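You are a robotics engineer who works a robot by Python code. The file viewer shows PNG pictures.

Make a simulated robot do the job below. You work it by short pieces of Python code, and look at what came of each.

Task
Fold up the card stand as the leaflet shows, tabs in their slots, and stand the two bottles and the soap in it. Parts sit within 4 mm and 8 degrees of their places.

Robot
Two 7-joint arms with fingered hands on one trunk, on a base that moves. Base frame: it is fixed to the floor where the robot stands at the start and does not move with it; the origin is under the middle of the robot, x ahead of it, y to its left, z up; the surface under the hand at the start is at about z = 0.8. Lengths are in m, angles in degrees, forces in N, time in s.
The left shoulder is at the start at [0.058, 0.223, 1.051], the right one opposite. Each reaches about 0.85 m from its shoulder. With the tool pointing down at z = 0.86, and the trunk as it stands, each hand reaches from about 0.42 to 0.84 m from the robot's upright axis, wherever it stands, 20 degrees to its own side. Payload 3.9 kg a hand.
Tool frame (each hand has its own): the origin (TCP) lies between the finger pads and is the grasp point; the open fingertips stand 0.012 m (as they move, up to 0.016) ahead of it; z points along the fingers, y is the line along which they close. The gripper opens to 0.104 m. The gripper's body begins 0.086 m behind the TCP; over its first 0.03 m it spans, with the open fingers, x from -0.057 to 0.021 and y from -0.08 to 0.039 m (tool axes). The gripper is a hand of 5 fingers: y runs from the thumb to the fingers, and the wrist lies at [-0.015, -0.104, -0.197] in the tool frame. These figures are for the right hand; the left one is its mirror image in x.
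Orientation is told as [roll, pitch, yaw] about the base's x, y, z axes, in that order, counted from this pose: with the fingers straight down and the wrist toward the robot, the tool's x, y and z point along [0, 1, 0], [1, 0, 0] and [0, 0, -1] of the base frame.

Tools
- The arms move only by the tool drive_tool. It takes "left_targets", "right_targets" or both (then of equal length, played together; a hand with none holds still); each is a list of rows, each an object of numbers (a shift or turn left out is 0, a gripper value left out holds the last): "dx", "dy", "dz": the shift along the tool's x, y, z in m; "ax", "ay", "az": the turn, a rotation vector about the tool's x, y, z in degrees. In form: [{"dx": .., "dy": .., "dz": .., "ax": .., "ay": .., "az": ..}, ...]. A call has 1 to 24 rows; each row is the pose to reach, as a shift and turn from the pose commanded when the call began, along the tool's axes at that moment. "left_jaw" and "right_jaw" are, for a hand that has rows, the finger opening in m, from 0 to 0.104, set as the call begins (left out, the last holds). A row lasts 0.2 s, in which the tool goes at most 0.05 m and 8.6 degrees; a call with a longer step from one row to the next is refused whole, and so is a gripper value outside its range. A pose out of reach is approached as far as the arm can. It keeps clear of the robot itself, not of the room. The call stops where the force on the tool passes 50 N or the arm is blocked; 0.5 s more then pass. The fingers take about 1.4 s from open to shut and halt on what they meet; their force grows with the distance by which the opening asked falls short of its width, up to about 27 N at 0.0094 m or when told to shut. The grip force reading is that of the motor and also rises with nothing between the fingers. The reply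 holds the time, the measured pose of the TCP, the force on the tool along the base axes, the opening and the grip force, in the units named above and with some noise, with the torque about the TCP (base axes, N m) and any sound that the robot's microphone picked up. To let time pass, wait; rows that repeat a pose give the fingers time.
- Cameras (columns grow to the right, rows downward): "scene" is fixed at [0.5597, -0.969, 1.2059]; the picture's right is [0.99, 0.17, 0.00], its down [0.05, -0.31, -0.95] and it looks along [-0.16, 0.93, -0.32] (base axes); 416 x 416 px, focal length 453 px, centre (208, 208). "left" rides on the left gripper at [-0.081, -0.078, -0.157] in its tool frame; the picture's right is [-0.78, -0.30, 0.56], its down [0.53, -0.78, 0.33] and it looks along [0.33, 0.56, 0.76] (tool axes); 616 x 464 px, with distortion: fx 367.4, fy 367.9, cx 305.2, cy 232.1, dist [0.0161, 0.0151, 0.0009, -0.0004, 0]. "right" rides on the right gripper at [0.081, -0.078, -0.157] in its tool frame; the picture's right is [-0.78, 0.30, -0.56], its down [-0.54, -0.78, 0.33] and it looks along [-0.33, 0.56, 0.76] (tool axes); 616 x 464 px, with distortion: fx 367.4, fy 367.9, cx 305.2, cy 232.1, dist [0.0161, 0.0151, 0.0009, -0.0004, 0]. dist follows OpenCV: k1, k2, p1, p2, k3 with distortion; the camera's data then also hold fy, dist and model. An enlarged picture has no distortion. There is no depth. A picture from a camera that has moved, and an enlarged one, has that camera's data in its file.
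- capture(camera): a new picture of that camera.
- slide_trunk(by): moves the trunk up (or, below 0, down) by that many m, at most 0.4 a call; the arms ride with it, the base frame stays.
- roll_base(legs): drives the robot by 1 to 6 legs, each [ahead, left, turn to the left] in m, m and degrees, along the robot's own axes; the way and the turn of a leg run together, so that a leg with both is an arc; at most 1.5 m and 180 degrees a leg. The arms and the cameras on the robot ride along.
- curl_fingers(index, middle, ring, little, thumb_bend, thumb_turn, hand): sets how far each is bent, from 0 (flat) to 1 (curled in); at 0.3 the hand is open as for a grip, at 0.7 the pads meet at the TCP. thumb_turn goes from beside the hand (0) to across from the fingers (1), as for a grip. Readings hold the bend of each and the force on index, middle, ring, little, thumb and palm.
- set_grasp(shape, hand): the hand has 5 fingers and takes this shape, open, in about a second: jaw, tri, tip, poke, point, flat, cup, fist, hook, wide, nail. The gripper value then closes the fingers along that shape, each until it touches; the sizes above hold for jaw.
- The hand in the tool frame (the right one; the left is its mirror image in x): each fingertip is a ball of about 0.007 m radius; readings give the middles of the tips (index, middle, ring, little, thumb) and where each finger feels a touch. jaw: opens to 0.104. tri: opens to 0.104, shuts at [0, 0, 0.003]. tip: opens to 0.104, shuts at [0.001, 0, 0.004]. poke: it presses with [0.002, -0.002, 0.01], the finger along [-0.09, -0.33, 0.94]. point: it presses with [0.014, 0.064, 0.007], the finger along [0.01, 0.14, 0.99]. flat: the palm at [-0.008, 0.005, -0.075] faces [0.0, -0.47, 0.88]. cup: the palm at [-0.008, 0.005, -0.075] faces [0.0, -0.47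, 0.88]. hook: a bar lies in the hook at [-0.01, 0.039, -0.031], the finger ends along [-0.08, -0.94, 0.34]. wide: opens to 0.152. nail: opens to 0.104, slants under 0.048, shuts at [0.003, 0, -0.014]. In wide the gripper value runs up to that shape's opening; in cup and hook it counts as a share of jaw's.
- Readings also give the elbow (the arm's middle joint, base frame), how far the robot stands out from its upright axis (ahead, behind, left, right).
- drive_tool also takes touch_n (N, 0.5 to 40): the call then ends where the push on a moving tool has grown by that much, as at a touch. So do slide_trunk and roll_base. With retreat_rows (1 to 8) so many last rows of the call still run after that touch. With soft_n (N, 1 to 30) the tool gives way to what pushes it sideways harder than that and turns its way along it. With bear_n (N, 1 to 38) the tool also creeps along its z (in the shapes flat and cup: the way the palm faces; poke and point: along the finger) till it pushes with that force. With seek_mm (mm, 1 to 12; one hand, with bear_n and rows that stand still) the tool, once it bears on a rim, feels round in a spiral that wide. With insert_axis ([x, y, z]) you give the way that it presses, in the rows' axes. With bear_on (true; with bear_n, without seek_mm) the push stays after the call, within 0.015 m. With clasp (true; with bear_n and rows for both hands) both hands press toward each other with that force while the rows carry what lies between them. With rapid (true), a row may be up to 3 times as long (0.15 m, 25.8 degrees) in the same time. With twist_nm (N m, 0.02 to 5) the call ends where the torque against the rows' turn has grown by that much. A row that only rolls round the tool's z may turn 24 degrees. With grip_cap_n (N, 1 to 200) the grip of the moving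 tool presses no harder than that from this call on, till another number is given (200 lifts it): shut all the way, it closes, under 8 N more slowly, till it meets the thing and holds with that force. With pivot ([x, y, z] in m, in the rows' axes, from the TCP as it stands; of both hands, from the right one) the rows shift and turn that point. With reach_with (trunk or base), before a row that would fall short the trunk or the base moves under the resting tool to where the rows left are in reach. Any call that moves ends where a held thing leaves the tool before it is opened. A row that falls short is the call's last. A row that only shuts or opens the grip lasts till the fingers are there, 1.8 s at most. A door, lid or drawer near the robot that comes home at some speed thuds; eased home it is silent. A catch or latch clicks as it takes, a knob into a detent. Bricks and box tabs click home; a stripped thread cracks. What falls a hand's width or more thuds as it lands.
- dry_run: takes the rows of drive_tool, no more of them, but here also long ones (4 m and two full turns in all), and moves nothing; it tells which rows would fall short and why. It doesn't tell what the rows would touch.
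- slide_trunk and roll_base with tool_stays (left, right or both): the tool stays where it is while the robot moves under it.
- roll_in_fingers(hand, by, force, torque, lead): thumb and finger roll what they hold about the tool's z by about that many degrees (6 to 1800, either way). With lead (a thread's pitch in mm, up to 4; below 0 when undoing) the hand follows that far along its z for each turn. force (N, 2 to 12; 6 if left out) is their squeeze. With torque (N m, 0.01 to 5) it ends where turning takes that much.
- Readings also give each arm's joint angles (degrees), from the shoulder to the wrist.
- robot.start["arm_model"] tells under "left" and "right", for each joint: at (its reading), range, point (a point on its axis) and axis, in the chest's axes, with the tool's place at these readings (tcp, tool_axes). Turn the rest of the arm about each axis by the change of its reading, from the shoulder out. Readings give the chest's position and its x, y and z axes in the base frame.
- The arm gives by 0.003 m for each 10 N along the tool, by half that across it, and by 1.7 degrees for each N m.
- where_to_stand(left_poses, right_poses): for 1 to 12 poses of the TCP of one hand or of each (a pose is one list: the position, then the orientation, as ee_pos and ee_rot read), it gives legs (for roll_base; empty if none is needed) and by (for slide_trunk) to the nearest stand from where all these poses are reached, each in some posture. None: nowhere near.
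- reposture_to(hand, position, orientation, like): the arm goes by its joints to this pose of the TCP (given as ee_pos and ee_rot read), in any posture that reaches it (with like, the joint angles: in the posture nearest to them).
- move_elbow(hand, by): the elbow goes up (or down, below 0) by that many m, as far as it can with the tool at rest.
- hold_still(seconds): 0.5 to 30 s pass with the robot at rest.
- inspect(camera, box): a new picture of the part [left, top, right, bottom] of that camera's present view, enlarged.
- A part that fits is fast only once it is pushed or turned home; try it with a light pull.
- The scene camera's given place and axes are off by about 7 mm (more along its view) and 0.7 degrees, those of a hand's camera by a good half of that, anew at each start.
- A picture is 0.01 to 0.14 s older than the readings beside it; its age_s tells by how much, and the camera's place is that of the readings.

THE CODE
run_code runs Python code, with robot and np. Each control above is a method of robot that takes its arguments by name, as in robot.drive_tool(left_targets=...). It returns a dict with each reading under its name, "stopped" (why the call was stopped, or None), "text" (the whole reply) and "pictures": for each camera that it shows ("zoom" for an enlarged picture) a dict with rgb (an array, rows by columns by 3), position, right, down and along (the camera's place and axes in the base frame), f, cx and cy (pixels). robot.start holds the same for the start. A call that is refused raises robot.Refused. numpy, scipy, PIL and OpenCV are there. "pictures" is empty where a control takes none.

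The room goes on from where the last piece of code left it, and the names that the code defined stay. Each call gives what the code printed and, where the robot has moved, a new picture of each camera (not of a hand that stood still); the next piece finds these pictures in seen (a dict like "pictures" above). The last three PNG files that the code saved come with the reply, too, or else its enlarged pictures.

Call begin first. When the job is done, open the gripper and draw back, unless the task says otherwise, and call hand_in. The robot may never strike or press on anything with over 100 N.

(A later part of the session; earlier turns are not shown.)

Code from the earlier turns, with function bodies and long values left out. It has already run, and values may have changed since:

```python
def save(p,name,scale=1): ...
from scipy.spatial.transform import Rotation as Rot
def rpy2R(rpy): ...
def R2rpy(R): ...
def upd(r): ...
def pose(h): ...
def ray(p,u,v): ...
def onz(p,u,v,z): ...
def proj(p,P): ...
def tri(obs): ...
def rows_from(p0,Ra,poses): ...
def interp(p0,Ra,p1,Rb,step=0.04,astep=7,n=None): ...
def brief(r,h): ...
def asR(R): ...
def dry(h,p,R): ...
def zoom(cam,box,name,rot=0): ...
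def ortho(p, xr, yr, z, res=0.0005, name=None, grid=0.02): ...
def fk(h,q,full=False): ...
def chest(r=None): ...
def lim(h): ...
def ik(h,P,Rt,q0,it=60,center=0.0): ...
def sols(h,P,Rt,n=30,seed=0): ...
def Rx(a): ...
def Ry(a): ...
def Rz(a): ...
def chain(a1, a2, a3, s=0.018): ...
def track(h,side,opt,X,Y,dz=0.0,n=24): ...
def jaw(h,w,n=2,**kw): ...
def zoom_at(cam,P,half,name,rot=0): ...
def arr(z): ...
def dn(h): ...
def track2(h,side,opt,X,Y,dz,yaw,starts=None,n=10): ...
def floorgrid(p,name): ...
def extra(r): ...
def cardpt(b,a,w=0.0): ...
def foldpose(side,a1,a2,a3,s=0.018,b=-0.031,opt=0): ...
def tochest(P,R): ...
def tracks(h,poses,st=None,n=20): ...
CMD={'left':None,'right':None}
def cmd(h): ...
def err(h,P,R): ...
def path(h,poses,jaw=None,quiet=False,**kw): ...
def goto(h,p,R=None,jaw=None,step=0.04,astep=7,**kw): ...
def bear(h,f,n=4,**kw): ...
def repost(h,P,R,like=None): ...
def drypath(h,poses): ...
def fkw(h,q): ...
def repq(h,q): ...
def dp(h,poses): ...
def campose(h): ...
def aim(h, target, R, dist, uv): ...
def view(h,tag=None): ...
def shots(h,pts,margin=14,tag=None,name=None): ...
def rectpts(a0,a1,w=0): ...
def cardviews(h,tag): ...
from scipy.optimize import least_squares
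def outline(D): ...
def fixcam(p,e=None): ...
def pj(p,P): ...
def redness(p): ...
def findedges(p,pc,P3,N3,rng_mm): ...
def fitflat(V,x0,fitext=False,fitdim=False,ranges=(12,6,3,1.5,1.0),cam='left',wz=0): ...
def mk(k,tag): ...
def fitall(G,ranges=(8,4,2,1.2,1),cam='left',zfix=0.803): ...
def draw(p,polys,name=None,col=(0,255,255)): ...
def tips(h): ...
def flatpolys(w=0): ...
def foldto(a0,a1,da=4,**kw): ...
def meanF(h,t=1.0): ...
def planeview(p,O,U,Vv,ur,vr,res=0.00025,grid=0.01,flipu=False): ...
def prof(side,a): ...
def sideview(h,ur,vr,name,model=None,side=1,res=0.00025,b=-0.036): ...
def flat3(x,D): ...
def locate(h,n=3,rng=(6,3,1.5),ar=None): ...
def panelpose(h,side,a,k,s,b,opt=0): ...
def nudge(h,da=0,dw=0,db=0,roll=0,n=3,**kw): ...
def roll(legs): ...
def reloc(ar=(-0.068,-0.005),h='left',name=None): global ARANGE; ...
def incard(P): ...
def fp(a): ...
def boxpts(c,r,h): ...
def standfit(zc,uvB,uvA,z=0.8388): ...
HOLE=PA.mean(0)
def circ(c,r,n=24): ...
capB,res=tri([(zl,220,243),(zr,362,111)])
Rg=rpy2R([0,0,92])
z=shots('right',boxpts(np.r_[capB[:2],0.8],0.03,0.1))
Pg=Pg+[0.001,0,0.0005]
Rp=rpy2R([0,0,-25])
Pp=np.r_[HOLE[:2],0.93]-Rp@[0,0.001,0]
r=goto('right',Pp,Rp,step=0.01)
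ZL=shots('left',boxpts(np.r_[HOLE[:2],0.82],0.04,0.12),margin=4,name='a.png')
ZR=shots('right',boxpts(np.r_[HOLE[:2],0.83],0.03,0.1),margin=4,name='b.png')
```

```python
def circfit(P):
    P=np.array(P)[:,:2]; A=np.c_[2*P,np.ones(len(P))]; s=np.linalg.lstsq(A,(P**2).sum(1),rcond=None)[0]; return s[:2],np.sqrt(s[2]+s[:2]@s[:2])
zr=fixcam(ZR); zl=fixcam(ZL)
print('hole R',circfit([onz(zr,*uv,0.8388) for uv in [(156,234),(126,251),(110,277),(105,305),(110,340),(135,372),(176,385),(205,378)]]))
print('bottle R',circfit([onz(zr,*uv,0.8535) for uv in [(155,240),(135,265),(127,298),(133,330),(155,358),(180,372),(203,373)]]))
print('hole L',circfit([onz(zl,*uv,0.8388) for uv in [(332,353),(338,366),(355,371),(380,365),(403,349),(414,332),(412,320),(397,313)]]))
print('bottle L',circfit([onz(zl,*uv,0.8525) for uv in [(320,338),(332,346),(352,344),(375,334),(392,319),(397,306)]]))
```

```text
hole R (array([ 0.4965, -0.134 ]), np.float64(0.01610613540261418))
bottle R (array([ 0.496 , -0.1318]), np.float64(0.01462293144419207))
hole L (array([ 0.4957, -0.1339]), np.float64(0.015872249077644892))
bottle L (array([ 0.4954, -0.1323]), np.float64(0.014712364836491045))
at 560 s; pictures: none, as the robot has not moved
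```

```python
Pp=Pp+[0.0003,-0.0012,0]
r=goto('right',Pp-[0,0,0.009],Rp,step=0.003); upd(robot.hold_still(seconds=0.5))
ZR=shots('right',boxpts(np.r_[HOLE[:2],0.83],0.025,0.05),margin=4,name='a.png')
r=goto('right',Pp-[0,0,0.022],Rp,step=0.002,touch_n=2); meanF('right',0.5)
ZR=shots('right',boxpts(np.r_[HOLE[:2],0.83],0.025,0.05),margin=4,name='b.png')
```

```text
right t=560.7 pos [0.4965, -0.1356, 0.9215] err mm [ 0.1 -0.3  0.5] deg [-0.3 -0.2  0.1] F [0.3, 0.2, -0.8] T [0.01, 0.0, 0.01] w 0.0125 ff [6.2, 7.1, 0.0, 0.0, 11.6, 0.0] q [ 109.   24.  -90.  104.   63. -100.  102.]
right t=562.9 pos [0.4976, -0.136, 0.9073] err mm [ 1.2 -0.7 -0.7] deg [-0.3 -0.2  0.1] F [0.3, -0.3, -0.1] T [0.02, 0.0, -0.03] w 0.0125 ff [6.3, 7.1, 0.0, 0.0, 11.6, 0.0] q [ 108.   24.  -91.  105.   62. -100.  102.]
meanF [-0.22, 0.03, -0.39] T [0.0, 0.01, -0.04] touch [[0.0059, 0.0103, 0.0045], [-0.0058, 0.0098, 0.0044], None, None, [0.0001, -0.0085, 0.0028]] other [0.01, 0.22, 0.02]
at 563 s; pictures: scene, right, a.png, b.png
```

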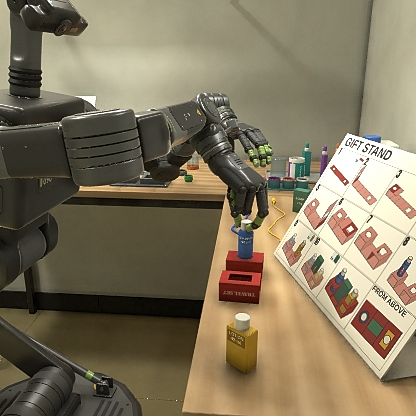

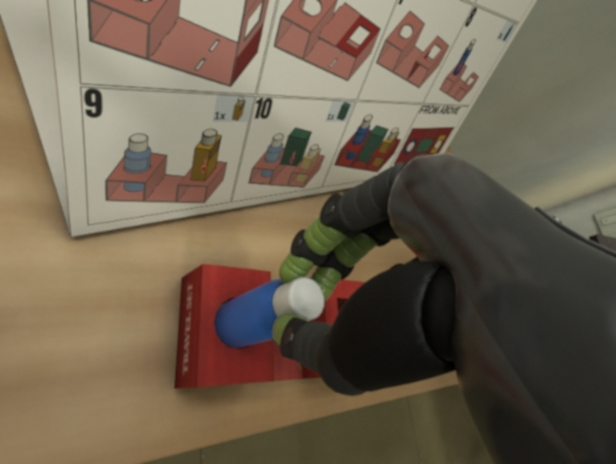

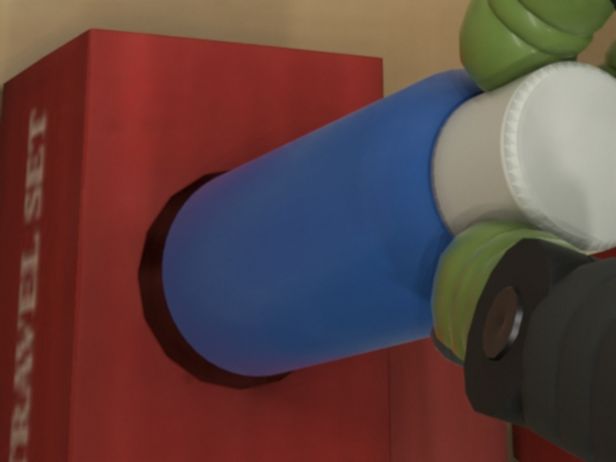

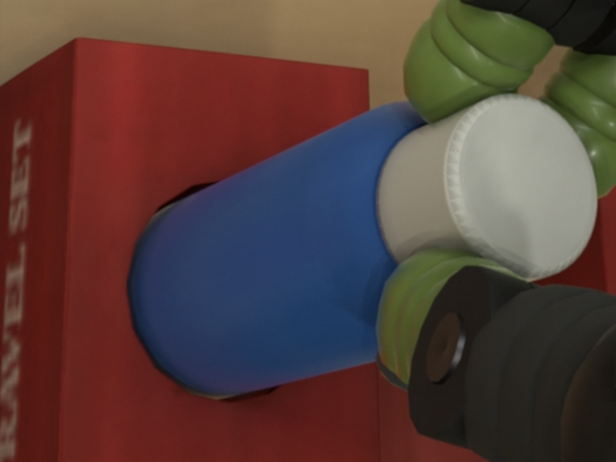

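```python
r=goto('right',Pp+[0,0.001,-0.044],Rp,step=0.004,touch_n=2)
r=goto('right',Pp+[0,0.001,-0.052],Rp,step=0.001,touch_n=1.8); meanF('right',0.5)
ZL=shots('left',boxpts(np.r_[HOLE[:2],0.80],0.04,0.09),margin=4,name='a.png')
```

```text
right t=565.2 pos [0.4977, -0.1355, 0.8859] err mm [ 1.3 -1.2 -0.1] deg [-0.3 -0.1  0.1] F [0.1, -0.6, -0.5] T [0.01, 0.01, 0.01] w 0.0126 ff [6.1, 8.0, 0.0, 0.0, 11.5, 0.1] q [106.  24. -93. 105.  60. -98. 104.]
  >> stopped in row 9 (right hand): the force on the tool changed by as much as was asked; the commanded pose now lies on the row's line, as far along as the tool got
right t=567.4 pos [0.498, -0.1343, 0.8804] err mm [ 1.6 -0.   2.4] deg [-0.3 -0.1  0.1] F [-0.3, -0.5, 0.5] T [-0.02, 0.01, 0.02] w 0.0116 ff [6.0, 7.9, 0.1, 0.0, 11.6, 0.1] q [106.  24. -94. 105.  59. -98. 104.]
meanF [0.43, -0.06, 0.61] T [0.0, -0.03, 0.04] touch [[0.0061, 0.0104, 0.004], [-0.0064, 0.0107, 0.0057], None, None, [0.0001, -0.0087, 0.0033]] other [-0.36, 0.09, 0.32]
at 568 s; pictures: scene, right, a.png
```

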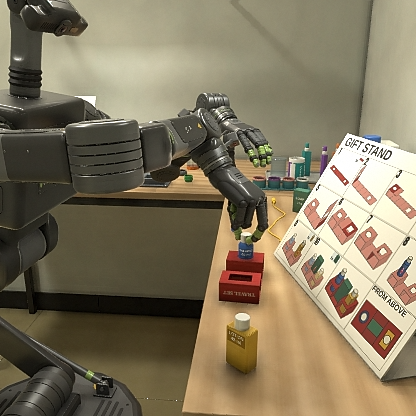

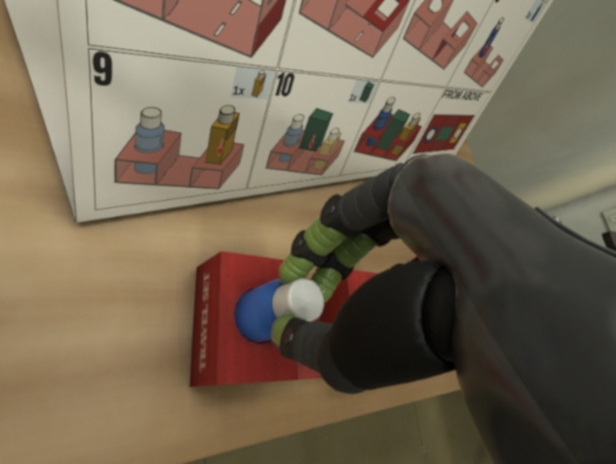

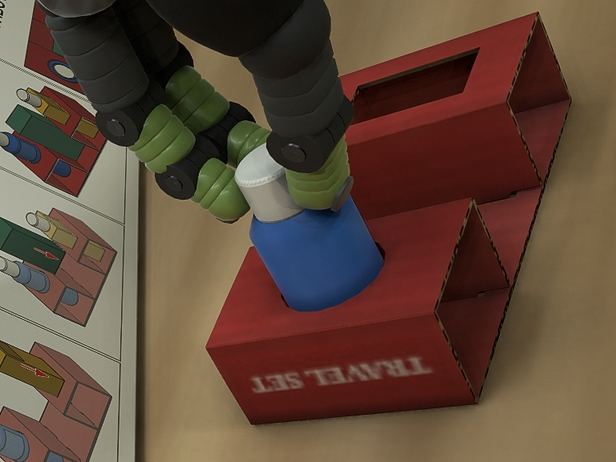

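```python
p0,Ra=cmd('right')
r=jaw('right',0.036,n=3); print(extra(r))
r=goto('right',p0+[0,0,0.03],Ra,step=0.008)
r=goto('right',p0+[0,-0.02,0.10],Ra)
Rg=rpy2R([0,0,-10]); capY=np.array([0.520,-0.423,0.878])
Pg=np.r_[capY[:2],0.8745]-Rg@[0,0.001,0]
r=jaw('right',0.04)
r=goto('right',Pg+[0,0,0.09],Rg)
r=goto('right',Pg+[0,0,0.028],Rg,step=0.012); upd(robot.hold_still(seconds=0.5))
def rect(c,yaw,lx,ly): return [np.array(c)+Rz(yaw)@[sx*lx/2,sy*ly/2,0] for sx,sy in [(1,1),(1,-1),(-1,-1),(-1,1),(1,1)]]
z=shots('right',boxpts(np.r_[capY[:2],0.8],0.03,0.1)); draw(z,[circ(capY,0.0102),rect(np.r_[capY[:2],0.862],-35,0.039,0.023),rect(np.r_[capY[:2],0.801],-35,0.039,0.023)],'a.png')
zoom_at('scene',Pg-[0,0,0.02],45,'b.png');
```

```text
right t=571.3 pos [0.4969, -0.134, 0.9099] err mm [ 0.1  1.9 -1.3] deg [0.1 0.2 0.1] F [-0.2, 0.2, 0.3] T [0.04, -0.02, -0.02] w 0.036 ff [0.0, 0.0, 0.0, 0.1, 0.1, 0.0] q [ 108.   24.  -91.  105.   62. -100.  102.]
right t=572.3 pos [0.4963, -0.1537, 0.9816] err mm [-0.5  2.2  0.4] deg [ 0.   0.1 -0.1] F [0.4, -0.4, -1.1] T [0.0, -0.02, 0.02] w 0.036 ff [0.0, 0.0, 0.0, 0.0, 0.0, 0.0] q [ 117.   26.  -88.  103.   70. -102.   97.]
right t=575.6 pos [0.5182, -0.4211, 0.9642] err mm [-0.8  1.7 -0.3] deg [ 0.1  0.1 -0.4] F [0.0, 0.1, 0.1] T [0.02, -0.02, 0.0] w 0.0388 ff [0.0, 0.1, 0.1, 0.0, 0.0, 0.0] q [111.  67. -86. 103.  71. -78.  47.]
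right t=577.2 pos [0.5179, -0.4219, 0.9021] err mm [-1.1  0.9 -0.4] deg [ 0.   0.1 -0.4] F [-0.6, 0.2, -0.1] T [0.0, 0.0, 0.05] w 0.0388 ff [0.1, 0.0, 0.1, 0.0, 0.1, 0.0] q [108.  69. -92. 106.  67. -70.  51.]
at 578 s; pictures: scene, right, a.png, b.png
```

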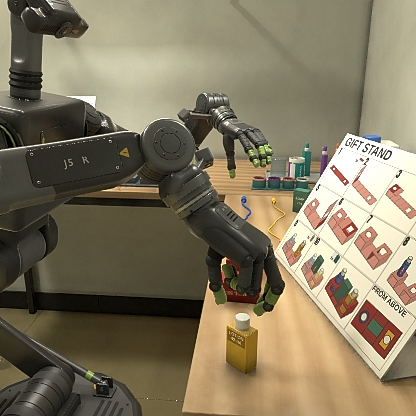

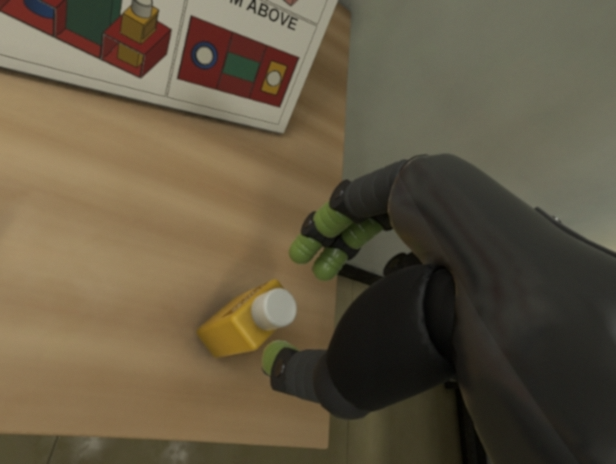

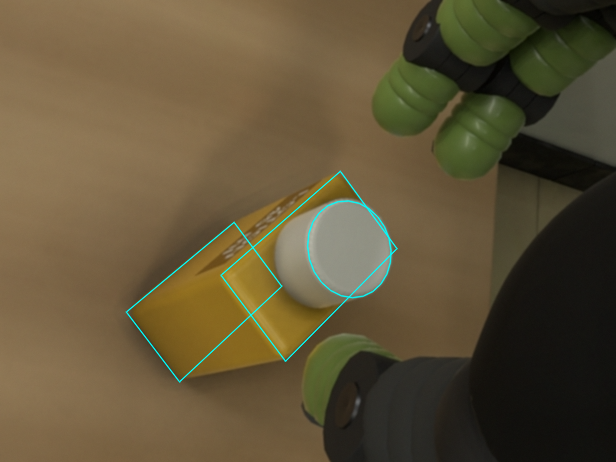

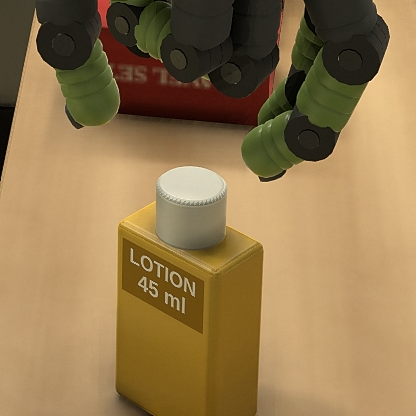

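```python
Pg=np.r_[capY[:2],0.8764]-Rg@[0,0.001,0]+[0.0008,-0.0008,0]
r=goto('right',Pg,Rg,step=0.006,touch_n=3)
r=jaw('right',0.024,n=2); r=jaw('right',0.0,n=3,grip_cap_n=12); r=meanF('right',0.5); print(r['right_grip_width'],r['right_finger forces'])
zgrab=r['right_ee_pos'][2]
r=goto('right',Pg+[0,0,0.015],Rg,step=0.004)
r=goto('right',Pg+[0,0,0.08],Rg,step=0.015); meanF('right',1)
WIN=np.array([0.4979,-0.2291,0.8388])
Rp=rpy2R([0,0,25.5]); Pp=np.r_[WIN[:2],0.928]-Rp@[0,0.001,0]
r=goto('right',Pp+[0,0,0.03],Rp,step=0.03,astep=6)
r=goto('right',Pp,Rp,step=0.01); upd(robot.hold_still(seconds=0.5))
ZR=shots('right',boxpts(np.r_[WIN[:2],0.83],0.035,0.1),margin=4,name='b.png')
ZS=dict(zoom_at('scene',np.r_[WIN[:2],0.87],38,'c.png'),cam='scene')
r=goto('left',[0.42,0.0,0.95],[0,-30,-30]); upd(robot.hold_still(seconds=0.5))
ZL=shots('left',boxpts(np.r_[WIN[:2],0.82],0.04,0.1),margin=4,name='a.png')
```

```text
right t=579.1 pos [0.5169, -0.4223, 0.8753] err mm [-2.9  1.3 -1.1] deg [ 0.1  0.1 -0.4] F [-0.1, -0.4, -0.2] T [0.0, -0.01, 0.01] w 0.0388 ff [0.0, 0.0, 0.0, 0.0, 0.1, 0.0] q [105.  69. -93. 106.  64. -67.  53.]
meanF [0.0, 0.59, 0.23] T [-0.03, -0.02, -0.02] touch [[0.007, 0.0091, 0.0039], [-0.0063, 0.0091, 0.0033], None, None, [-0.0012, -0.0104, 0.0014]] other [0.12, -0.07, 0.06] 
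0.0158 [4.0, 4.3, 0.0, 0.1, 7.3, 0.1]
right t=584.0 pos [0.5185, -0.4206, 0.8912] err mm [-1.3  3.  -0.2] deg [ 0.1  0.1 -0.4] F [-0.1, -0.5, -1.3] T [-0.01, 0.02, -0.02] w 0.0158 ff [3.8, 4.3, 0.1, 0.1, 7.2, 0.1] q [106.  69. -92. 106.  65. -69.  52.]
right t=585.5 pos [0.5187, -0.4229, 0.9564] err mm [-1.1  0.7  0. ] deg [ 0.1  0.1 -0.4] F [0.1, 0.6, -0.9] T [-0.01, -0.02, -0.01] w 0.0134 ff [4.3, 4.9, 0.1, 0.0, 8.6, 0.1] q [113.  67. -89. 103.  71. -77.  48.]
meanF [-0.27, -0.1, -0.55] T [-0.02, 0.02, 0.0] touch [[0.0063, 0.0073, 0.0046], [-0.0075, 0.0104, 0.005], None, None, [-0.0016, -0.0099, 0.0029]] other [0.19, 0.24, 0.08] 
right t=588.6 pos [0.4954, -0.2266, 0.9575] err mm [-1.6  2.9 -0.5] deg [-0.1 -0.  -0.2] F [0.1, -0.6, -0.7] T [0.02, 0.0, 0.0] w 0.0135 ff [3.9, 3.9, 0.1, 0.0, 7.3, 0.0] q [108.  52. -84. 109.  79. -70.  36.]
right t=589.7 pos [0.4958, -0.2267, 0.9279] err mm [-1.2  2.8 -0.1] deg [-0.1  0.2 -0.3] F [-0.6, 1.1, -1.0] T [-0.02, 0.0, -0.02] w 0.0135 ff [3.8, 3.9, 0.0, 0.0, 7.3, 0.1] q [105.  52. -86. 110.  76. -67.  37.]
left t=591.3 pos [0.4195, 0.0005, 0.95] err mm [-0.5  0.5  0. ] deg [-0.1 -0.2  0.4] F [0.3, 1.1, -0.1] T [0.0, -0.01, 0.01] w 0.1017 ff [0.0, 0.0, 0.0, 0.0, 0.0, 0.0] q [ 53.  31. -34. 141.  31. -85.  36.]
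at 592 s; pictures: scene, right, left, b.png, c.png, a.png
```

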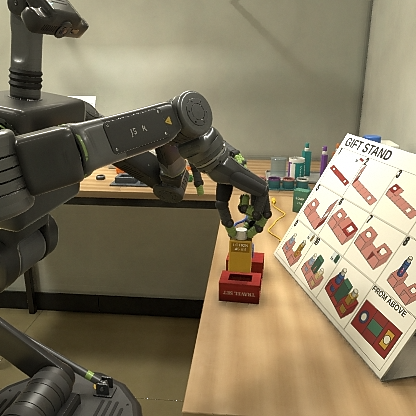

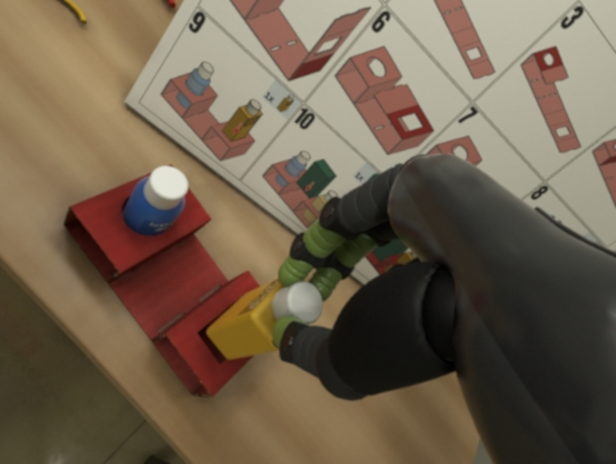

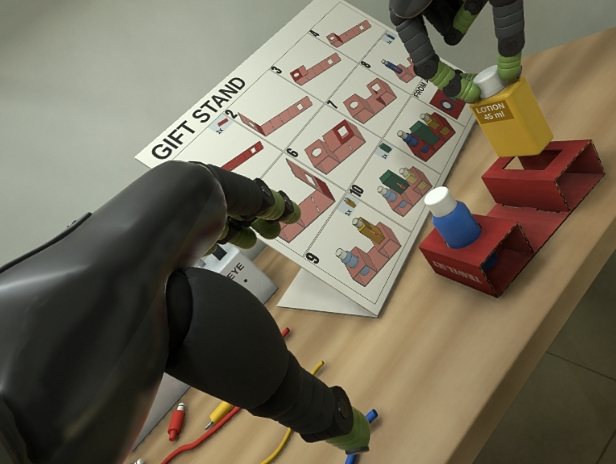

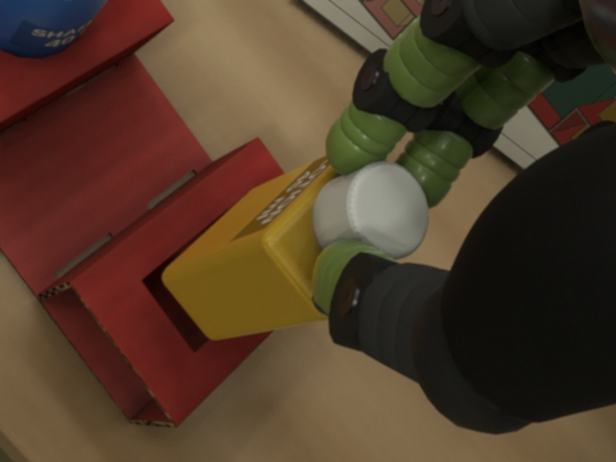

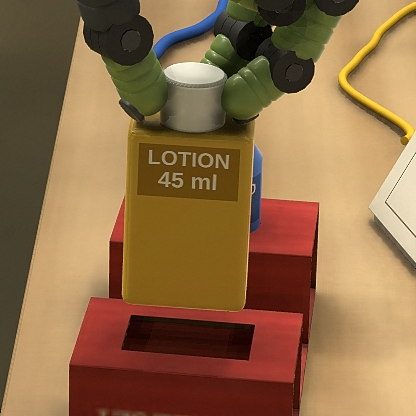

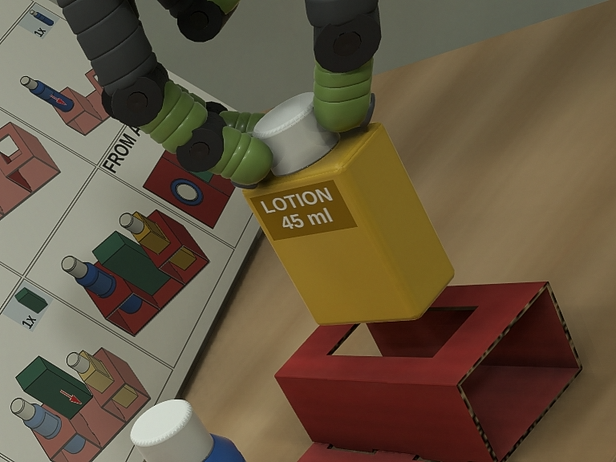

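```python
zl,zr=fixcam(ZL),fixcam(ZR)
print('bottle',tri([(zl,417,321),(zr,161,275)]),tri([(zl,456,275),(zr,211,342)]))
print('window',tri([(zl,433,358),(zr,142,280)]),tri([(zl,479,307),(zr,195,351)]))
for zz in (0.8535,):
    print('L bottle',[onz(zl,*uv,zz) for uv in [(315,324),(417,321),(456,275)]])
    print('R bottle',[onz(zr,*uv,zz) for uv in [(161,275),(211,342)]])
print('L win',[onz(zl,*uv,0.8388) for uv in [(328,355),(433,358),(479,307)]])
print('R win',[onz(zr,*uv,0.8388) for uv in [(142,280),(195,351)]])
print(pose('right')[0],zgrab)
```

```text
bottle (array([ 0.4773, -0.2169,  0.8537]), [0.000145755383386522, 0.0001457553833865251]) (array([ 0.4777, -0.2394,  0.8536]), [0.0001881508832078767, 0.00018815088320776294])
window (array([ 0.4779, -0.2166,  0.8379]), [9.732631686337318e-05, 9.732631686326343e-05]) (array([ 0.4781, -0.2421,  0.8373]), [0.00019050755096626612, 0.00019050755096647608])
L bottle [array([ 0.5161, -0.2163,  0.8535]), array([ 0.4773, -0.2172,  0.8535]), array([ 0.478 , -0.2394,  0.8535])]
R bottle [array([ 0.4774, -0.2169,  0.8535]), array([ 0.4776, -0.2395,  0.8535])]
L win [array([ 0.5176, -0.2159,  0.8388]), array([ 0.4768, -0.2157,  0.8388]), array([ 0.4763, -0.2404,  0.8388])]
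R win [array([ 0.4776, -0.2164,  0.8388]), array([ 0.4777, -0.2416,  0.8388])]
[ 0.4957 -0.2269  0.9281] 0.8757
at 592 s; pictures: none, as the robot has not moved
```

```python
Pp=Pp+[0.0017,-0.0012,0]; Rp=rpy2R([0,0,24.9])
r=goto('right',Pp-[0,0,0.011],Rp,step=0.003); upd(robot.hold_still(seconds=0.5))
ZR=shots('right',boxpts(np.r_[WIN[:2],0.83],0.028,0.03),margin=4,name='a.png')
r=goto('right',Pp-[0,0,0.024],Rp,step=0.002,touch_n=2); meanF('right',0.5)
ZR=shots('right',boxpts(np.r_[WIN[:2],0.83],0.028,0.03),margin=4,name='b.png')
ZL=shots('left',boxpts(np.r_[WIN[:2],0.80],0.04,0.08),margin=4,name='c.png')
```

```text
right t=592.9 pos [0.4979, -0.2293, 0.9177] err mm [-0.8  1.4  0.7] deg [ 0.1  0.  -0.2] F [-0.1, 0.2, 0.4] T [0.01, 0.03, 0.01] w 0.0135 ff [3.9, 4.0, 0.0, 0.0, 7.3, 0.1] q [107.  52. -88. 111.  76. -66.  38.]
  >> stopped in row 5 (right hand): the force on the tool changed by as much as was asked; the commanded pose now lies on the row's line, as far along as the tool got
right t=594.9 pos [0.4972, -0.229, 0.9134] err mm [-1.5  1.7  9.4] deg [ 0.1  0.  -0.2] F [0.0, 0.5, 1.1] T [0.01, 0.0, -0.01] w 0.0145 ff [5.0, 5.1, 0.0, 0.0, 8.5, 0.0] q [107.  53. -88. 111.  75. -65.  38.]
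meanF [-0.57, 0.1, 1.18] T [0.0, -0.01, 0.01] touch [[0.0064, 0.0076, 0.0037], [-0.0059, 0.0088, 0.0029], None, None, [-0.0012, -0.0096, 0.0038]] other [0.24, 0.19, -0.26]
at 595 s; pictures: scene, right, a.png, b.png, c.png
```

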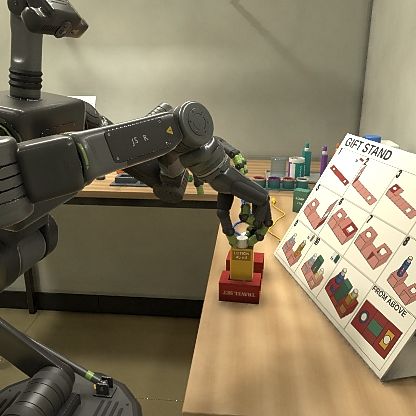

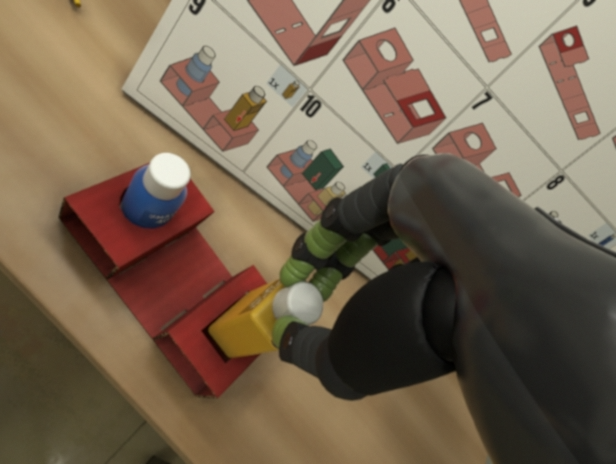

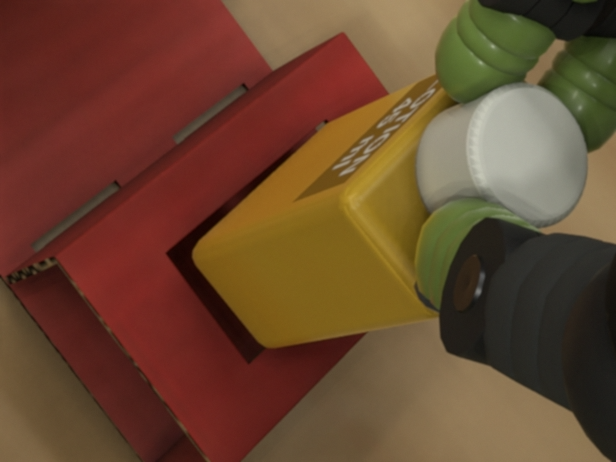

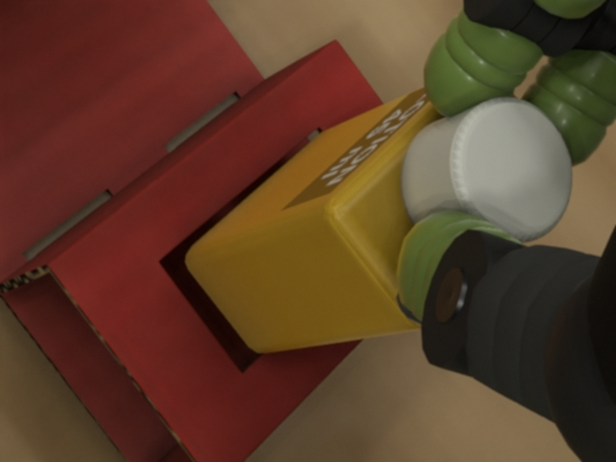

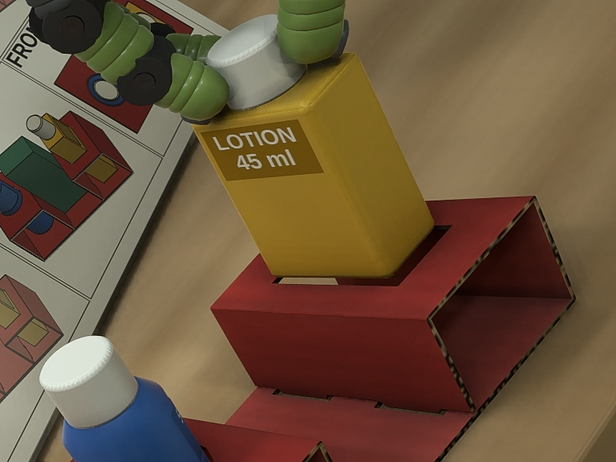

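```python
zr=fixcam(ZR)
w=[onz(zr,*uv,0.8388) for uv in [(159,262),(242,373),(319,128)]]; b=[onz(zr,*uv,0.840) for uv in [(182,258),(257,356)]]
print(w,b)
p0,Ra=pose('right'); CMD['right']=None
r=goto('right',p0+[0,0,0.003],Ra,step=0.002)
r=goto('right',p0+[-0.001,0.0012,0.003],Ra,step=0.002); upd(robot.hold_still(seconds=0.5))
p1,_=cmd('right')
r=goto('right',p1-[0,0,0.012],Ra,step=0.0015,touch_n=2); meanF('right',0.5)
ZR=shots('right',boxpts(np.r_[WIN[:2],0.83],0.028,0.03),margin=4,name='b.png')
ZL=shots('left',boxpts(np.r_[WIN[:2],0.80],0.04,0.08),margin=4,name='c.png')
```

```text
[array([ 0.4757, -0.2157,  0.8388]), array([ 0.4756, -0.2411,  0.8388]), array([ 0.5173, -0.2157,  0.8388])] [array([ 0.479 , -0.2177,  0.84  ]), array([ 0.4792, -0.2404,  0.84  ])]
right t=596.1 pos [0.4986, -0.2295, 0.9162] err mm [-0.8  0.1  0.1] deg [0. 0. 0.] F [0.5, -0.3, 0.6] T [-0.03, -0.02, -0.03] w 0.0144 ff [5.0, 5.0, 0.1, 0.0, 8.2, 0.0] q [107.  52. -88. 111.  75. -66.  38.]
right t=596.4 pos [0.4969, -0.2289, 0.9157] err mm [-1.5 -0.5 -0.4] deg [0. 0. 0.] F [-0.2, 0.7, 0.4] T [0.01, 0.01, 0.0] w 0.0144 ff [5.0, 5.1, 0.1, 0.1, 8.3, 0.1] q [107.  53. -88. 111.  75. -66.  38.]
  >> stopped in row 5 (right hand): the force on the tool changed by as much as was asked; the commanded pose now lies on the row's line, as far along as the tool got
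right t=598.5 pos [0.4977, -0.2265, 0.9133] err mm [-0.7  1.9  9.2] deg [0. 0. 0.] F [-0.2, 0.0, 0.1] T [-0.01, 0.03, 0.01] w 0.0143 ff [5.0, 5.6, 0.0, 0.1, 9.1, 0.0] q [107.  52. -88. 111.  75. -65.  38.]
meanF [-0.1, 0.29, 0.96] T [0.02, -0.02, -0.02] touch [[0.0053, 0.0078, 0.0039], [-0.0066, 0.0102, 0.0035], None, None, [-0.001, -0.0105, 0.0027]] other [-0.24, 0.22, 0.4]
at 599 s; pictures: scene, b.png, c.png
```

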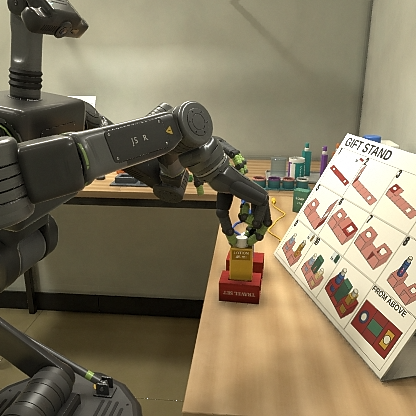

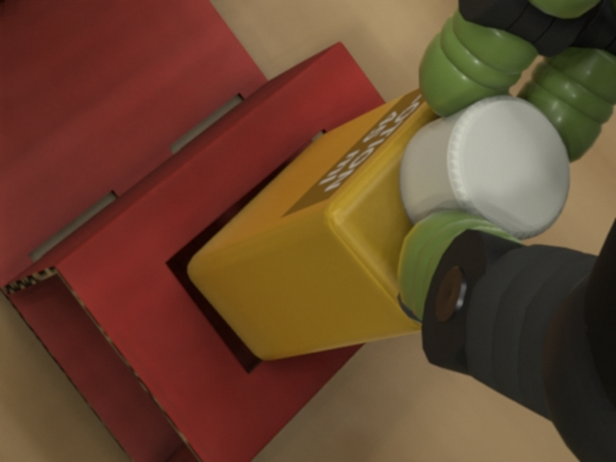

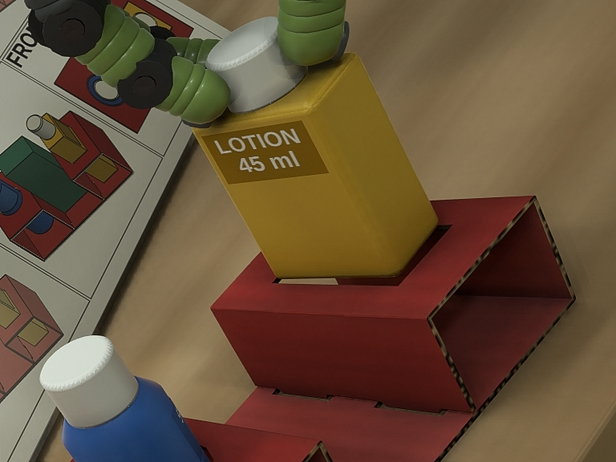

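```python
r=goto('right',p1+[0,0,0.0005],Ra,step=0.002)
CMD['right']=None; upd(robot.hold_still(seconds=0.5))
def avgpose(h,n=4):
    ps=[]
    for i in range(n): upd(robot.hold_still(seconds=0.5)); ps.append(pose(h)[0])
    return np.mean(ps,0)
pa=avgpose('right'); CMD['right']=(pa,Ra); print(pa)
r=goto('right',pa+[-0.0016,0.0007,0],Ra,step=0.002); upd(robot.hold_still(seconds=0.5))
ZR=shots('right',boxpts(np.r_[WIN[:2],0.83],0.028,0.03),margin=4,name='a.png')
p1,_=cmd('right')
r=goto('right',p1-[0,0,0.012],Ra,step=0.0015,touch_n=2); meanF('right',0.5)
ZR=shots('right',boxpts(np.r_[WIN[:2],0.83],0.028,0.03),margin=4,name='b.png')
ZL=shots('left',boxpts(np.r_[WIN[:2],0.80],0.04,0.08),margin=4,name='c.png')
```

```text
right t=599.7 pos [0.4984, -0.2291, 0.9161] err mm [ 0.  -0.7 -0.5] deg [0. 0. 0.] F [-0.5, -0.2, -1.2] T [0.0, -0.01, -0.01] w 0.0141 ff [5.1, 5.5, 0.1, 0.1, 8.8, 0.1] q [107.  53. -88. 111.  75. -66.  38.]
[ 0.4984 -0.229   0.9161]
right t=602.7 pos [0.4971, -0.2285, 0.9147] err mm [ 0.3 -0.2 -1.4] deg [0. 0. 0.] F [0.1, -0.9, -0.3] T [-0.01, 0.01, 0.0] w 0.0141 ff [5.1, 5.5, 0.0, 0.1, 8.8, 0.1] q [107.  53. -88. 111.  75. -66.  38.]
  >> stopped in row 5 (right hand): the force on the tool changed by as much as was asked; the commanded pose now lies on the row's line, as far along as the tool got
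right t=604.7 pos [0.4957, -0.2287, 0.9129] err mm [-1.1 -0.4  8.8] deg [0. 0. 0.] F [-0.3, -1.2, 1.1] T [0.04, 0.0, 0.06] w 0.0141 ff [4.8, 4.6, 0.0, 0.0, 7.9, 0.0] q [106.  53. -88. 111.  75. -65.  38.]
meanF [0.38, 0.44, 1.19] T [0.02, -0.05, 0.03] touch [[0.0061, 0.0082, 0.0036], [-0.0062, 0.0099, 0.0037], None, None, [-0.0008, -0.0093, 0.0031]] other [-0.44, -0.07, -0.46]
at 605 s; pictures: scene, a.png, b.png, c.png
```

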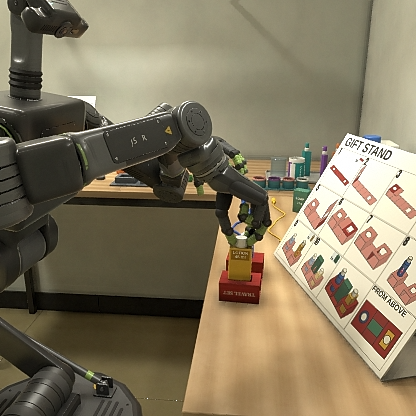

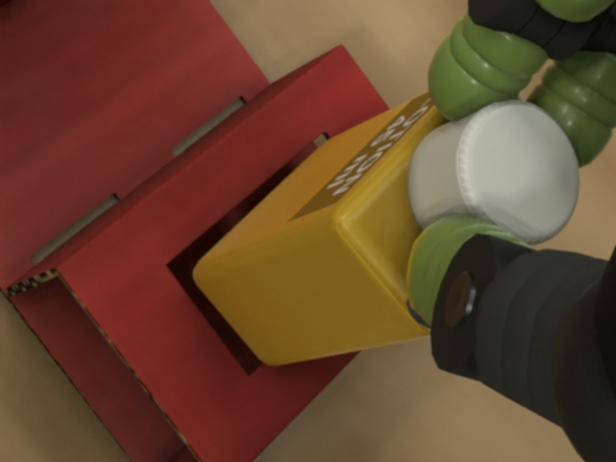

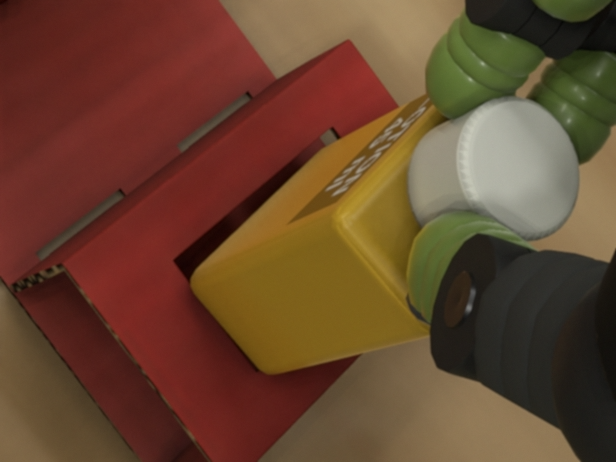

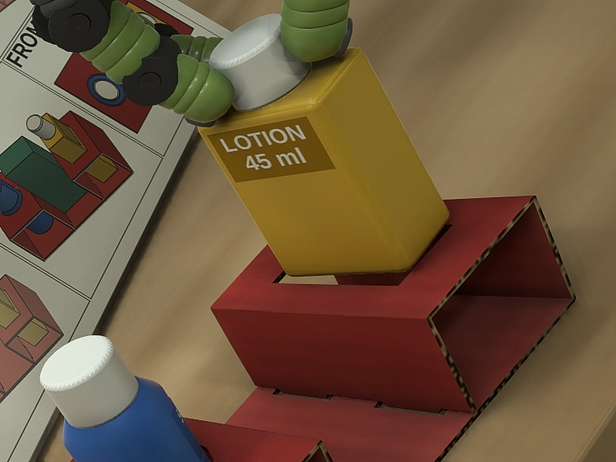

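```python
CMD['right']=None; pa=avgpose('right',2); CMD['right']=(pa,Ra)
r=goto('right',pa+[0,0,0.003],Ra,step=0.002)
r=goto('right',pa+[0.0007,0.0024,0.003],Ra,step=0.002); upd(robot.hold_still(seconds=0.5))
ZR=shots('right',boxpts(np.r_[WIN[:2],0.83],0.028,0.03),margin=4,name='a.png')
ZL=shots('left',boxpts(np.r_[WIN[:2],0.835],0.024,0.012),margin=2,name='b.png')
ZS=dict(zoom_at('scene',np.r_[WIN[:2],0.86],35,'c.png'),cam='scene')
```

```text
right t=607.0 pos [0.4958, -0.229, 0.9165] err mm [ 0.1 -0.2  0.5] deg [0. 0. 0.] F [-0.7, -0.1, -0.2] T [-0.02, 0.03, -0.03] w 0.014 ff [4.6, 3.9, 0.0, 0.0, 7.0, 0.1] q [107.  53. -88. 111.  75. -66.  38.]
right t=607.7 pos [0.497, -0.2254, 0.9155] err mm [ 0.6  1.  -0.5] deg [0. 0. 0.] F [1.3, -0.2, -1.1] T [0.01, 0.02, 0.01] w 0.014 ff [4.6, 3.9, 0.0, 0.0, 7.0, 0.1] q [107.  52. -88. 111.  75. -66.  38.]
at 608 s; pictures: scene, right, a.png, b.png, c.png
```

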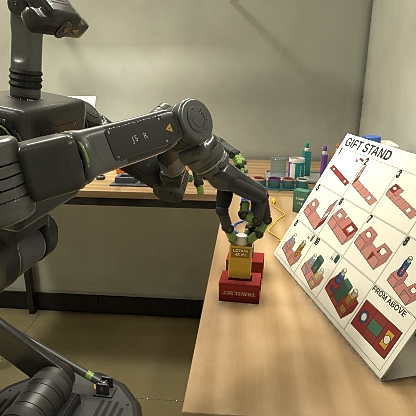

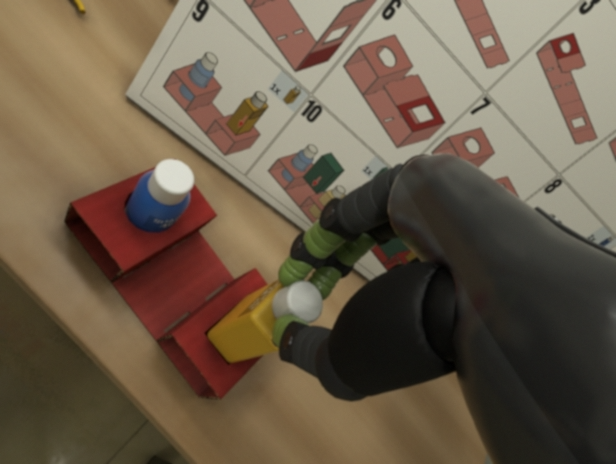

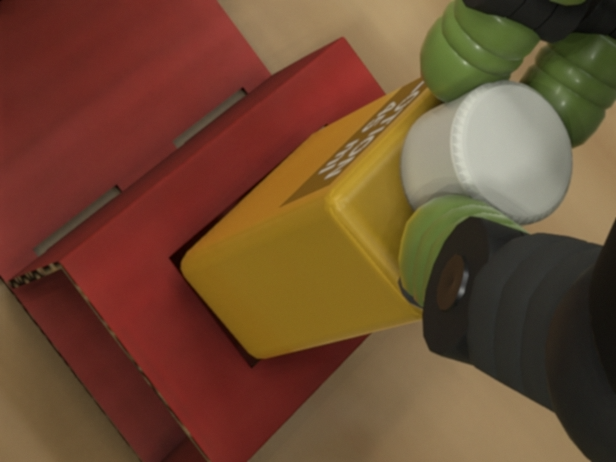

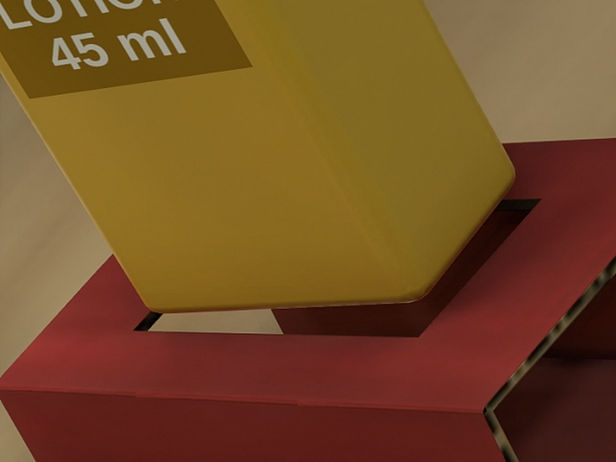

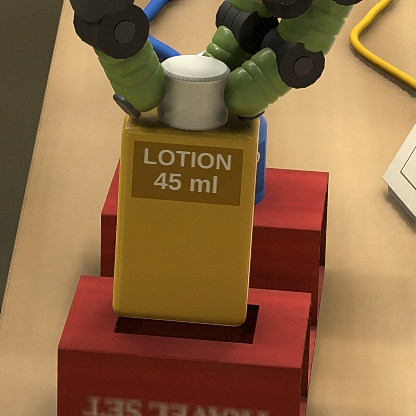

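```python
def relfit(views,model,x0):
    # views: (pic, [(window pt, uv)], [(box pt, uv)])
    cams=[]
    for p,w,b in views:
        pc=fixcam(p); W3=np.array([q for q,_ in w]); uv=np.array([u for _,u in w],float)
        off=(uv-pj(pc,W3)).mean(0); print('view resid px',np.round(uv-pj(pc,W3)-off,1).tolist()); cams.append((pc,off))
    def res(x):
        R=Rot.from_rotvec(np.radians(x[3:])).as_matrix(); o=[]
        for (pc,off),(p,w,b) in zip(cams,views):
            B3=np.array([q for q,_ in b])*model@R.T+x[:3]; uv=np.array([u for _,u in b],float)
            o.append(((pj(pc,B3)+off-uv)*np.linalg.norm(B3-pc['position'],axis=1)[:,None]/pc['f']*1000).ravel())
        return np.concatenate(o)
    s=least_squares(res,x0); print('rms mm',np.sqrt((s.fun**2).mean())); return s.x
WIN=np.array([0.4979,-0.2291,0.8388])
def wp(sx,sy): return WIN+Rz(0.45)@[sx*0.02075,sy*0.01275,0]
x=relfit([(ZL,[(wp(1,1),(133,331)),(wp(-1,1),(417,336)),(wp(-1,-1),(541,198))],[((1,1,0),(149,313)),((-1,1,0),(422,303)),((-1,-1,0),(519,180))]),
          (ZR,[(wp(-1,1),(169,257)),(wp(-1,-1),(253,367))],[((-1,1,0),(178,263)),((-1,-1,0),(258,362)),((-1,1,1),(333,197))]),
          (ZS,[(wp(-1,-1),(113,334)),(wp(1,-1),(256,344)),(wp(1,1),(260,304))],[((-1,-1,0),(112,316)),((1,-1,0),(247,327)),((-1,-1,1),(122,128)),((1,-1,1),(258,137))])],
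          np.array([0.0193,0.0113,0.061]),np.r_[WIN+[0,0,0.003],0,0,0])
print((x[:3]-WIN)*1000,x[3:])
```

```text
view resid px [[1.9, -1.1], [-2.1, -0.7], [0.2, 1.8]]
view resid px [[-0.3, -0.4], [0.3, 0.4]]
view resid px [[-2.6, 1.1], [2.0, 0.7], [0.6, -1.8]]
rms mm 0.45657106610300896
[-2.0948  0.5958  3.9197] [-1.2355  1.4607  1.9357]
at 608 s; pictures: none, as the robot has not moved
```

```python
def correct(h,pivot,d,rv,n=3,**kw):
    p0,Ra=cmd(h); Rc=Rot.from_rotvec(np.radians(rv)).as_matrix()
    return path(h,interp(p0,Ra,pivot+np.array(d)+Rc@(p0-pivot),Rc@Ra,n=n),**kw)
r=correct('right',x[:3],[0.0019,-0.0004,-0.0018],[1.2,-1.4,-1.5]); upd(robot.hold_still(seconds=0.5))
ZR=shots('right',boxpts(np.r_[WIN[:2],0.83],0.028,0.03),margin=4,name='a.png')
ZL=shots('left',boxpts(np.r_[WIN[:2],0.835],0.024,0.012),margin=2,name='b.png')
ZS=dict(zoom_at('scene',np.r_[WIN[:2],0.86],35,'c.png'),cam='scene')
```

```text
right t=609.3 pos [0.4969, -0.2276, 0.9158] err mm [0.4 0.7 1.6] deg [ 0.1 -0.2 -0.1] F [0.2, -0.5, -1.0] T [0.0, -0.04, 0.02] w 0.014 ff [4.6, 4.0, 0.1, 0.0, 7.0, 0.1] q [106.  54. -88. 113.  72. -64.  42.]
at 610 s; pictures: scene, a.png, b.png, c.png
```

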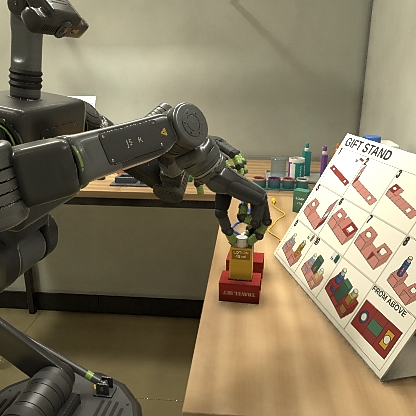

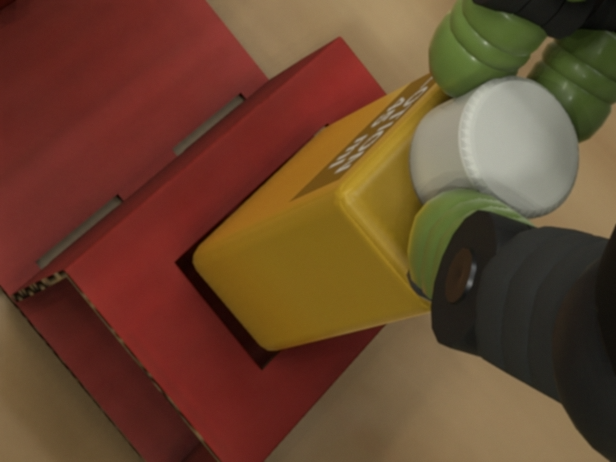

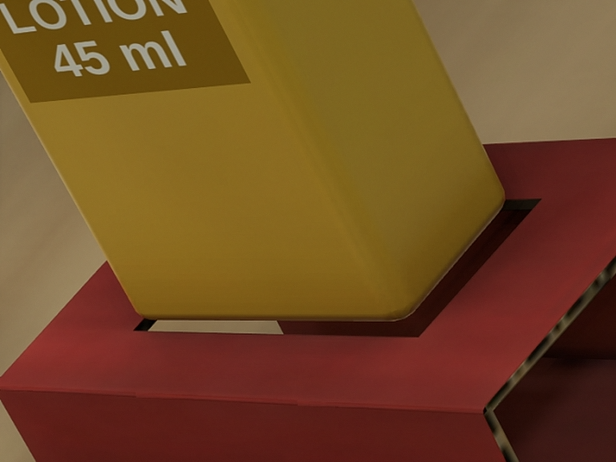

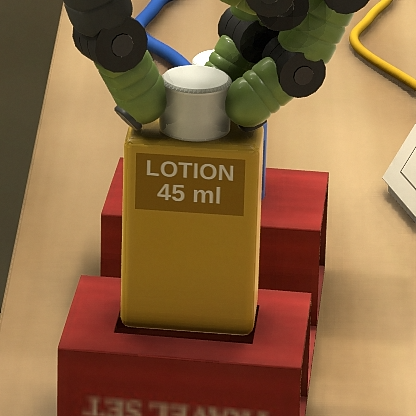

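```python
p1,Ra=cmd('right')
r=goto('right',p1-[0,0,0.012],Ra,step=0.0012,touch_n=2); meanF('right',0.5)
ZR=shots('right',boxpts(np.r_[WIN[:2],0.83],0.028,0.03),margin=4,name='a.png')
ZL=shots('left',boxpts(np.r_[WIN[:2],0.80],0.04,0.08),margin=4,name='c.png')
```

```text
>> stopped in row 4 (right hand): the force on the tool changed by as much as was asked; the commanded pose now lies on the row's line, as far along as the tool got
right t=611.1 pos [0.4968, -0.2281, 0.9131] err mm [ 0.3  0.2 10.9] deg [ 0.1 -0.1 -0.1] F [0.4, 0.0, -0.8] T [-0.04, 0.02, 0.01] w 0.0143 ff [5.7, 5.0, 0.1, 0.1, 7.9, 0.1] q [106.  54. -88. 113.  72. -64.  42.]
meanF [-0.23, 0.26, -0.53] T [-0.02, 0.02, 0.01] touch [[0.0058, 0.0083, 0.0039], [-0.0058, 0.0096, 0.004], None, None, [-0.0019, -0.0094, 0.0028]] other [-0.11, 0.06, 0.12]
at 612 s; pictures: scene, a.png, c.png
```

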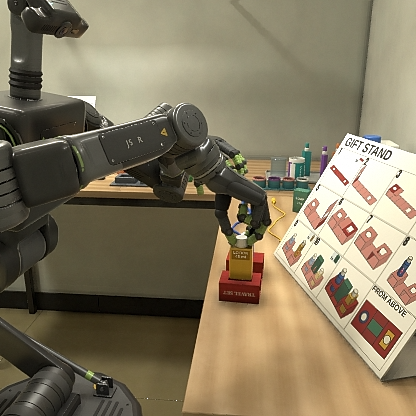

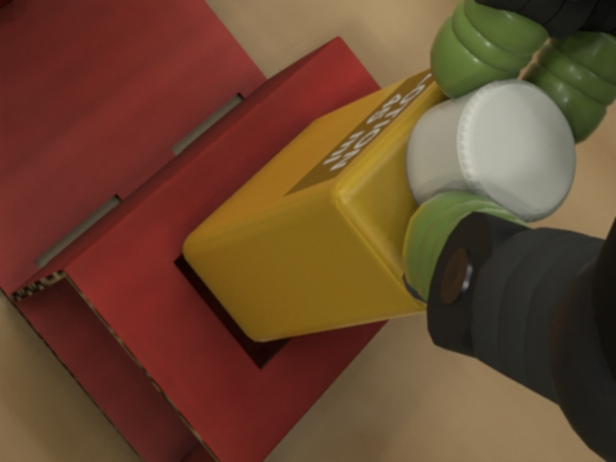

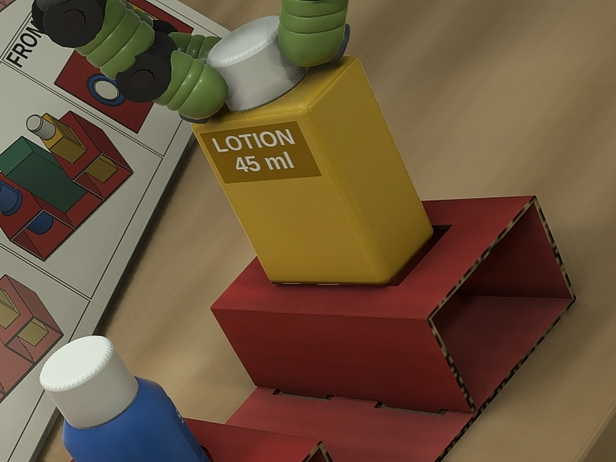

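```python
CMD['right']=None; pa=avgpose('right',2); Ra=pose('right')[1]; CMD['right']=(pa,Ra)
r=goto('right',pa+[0,0,0.006],Ra,step=0.002)
r=jaw('right',0.0,n=4,grip_cap_n=22); r=meanF('right',0.5); print(r['right_finger forces'],r['right_grip_width'])
def look3():
    global ZR,ZL,ZS
    ZR=shots('right',boxpts(np.r_[WIN[:2],0.83],0.028,0.035),margin=4,name='a.png')
    ZL=shots('left',boxpts(np.r_[WIN[:2],0.835],0.026,0.065),margin=2,name='b.png')
    ZS=dict(zoom_at('scene',np.r_[WIN[:2],0.865],35,'c.png'),cam='scene')
look3()
```

```text
right t=613.7 pos [0.4971, -0.2264, 0.919] err mm [ 0.4  1.8 -0.5] deg [0. 0. 0.] F [-0.2, 0.3, -0.2] T [0.01, -0.03, 0.01] w 0.0143 ff [5.0, 5.0, 0.0, 0.0, 7.2, 0.1] q [106.  54. -87. 113.  73. -65.  41.]
meanF [0.23, -0.12, -0.42] T [0.03, 0.0, -0.01] touch [[0.0052, 0.0088, 0.0042], [-0.007, 0.009, 0.0044], None, None, [-0.0006, -0.0097, 0.0032]] other [0.41, -0.17, 0.03] 
[7.2, 8.0, 0.1, 0.0, 12.9, 0.0] 0.0133
at 615 s; pictures: scene, right, a.png, b.png, c.png
```

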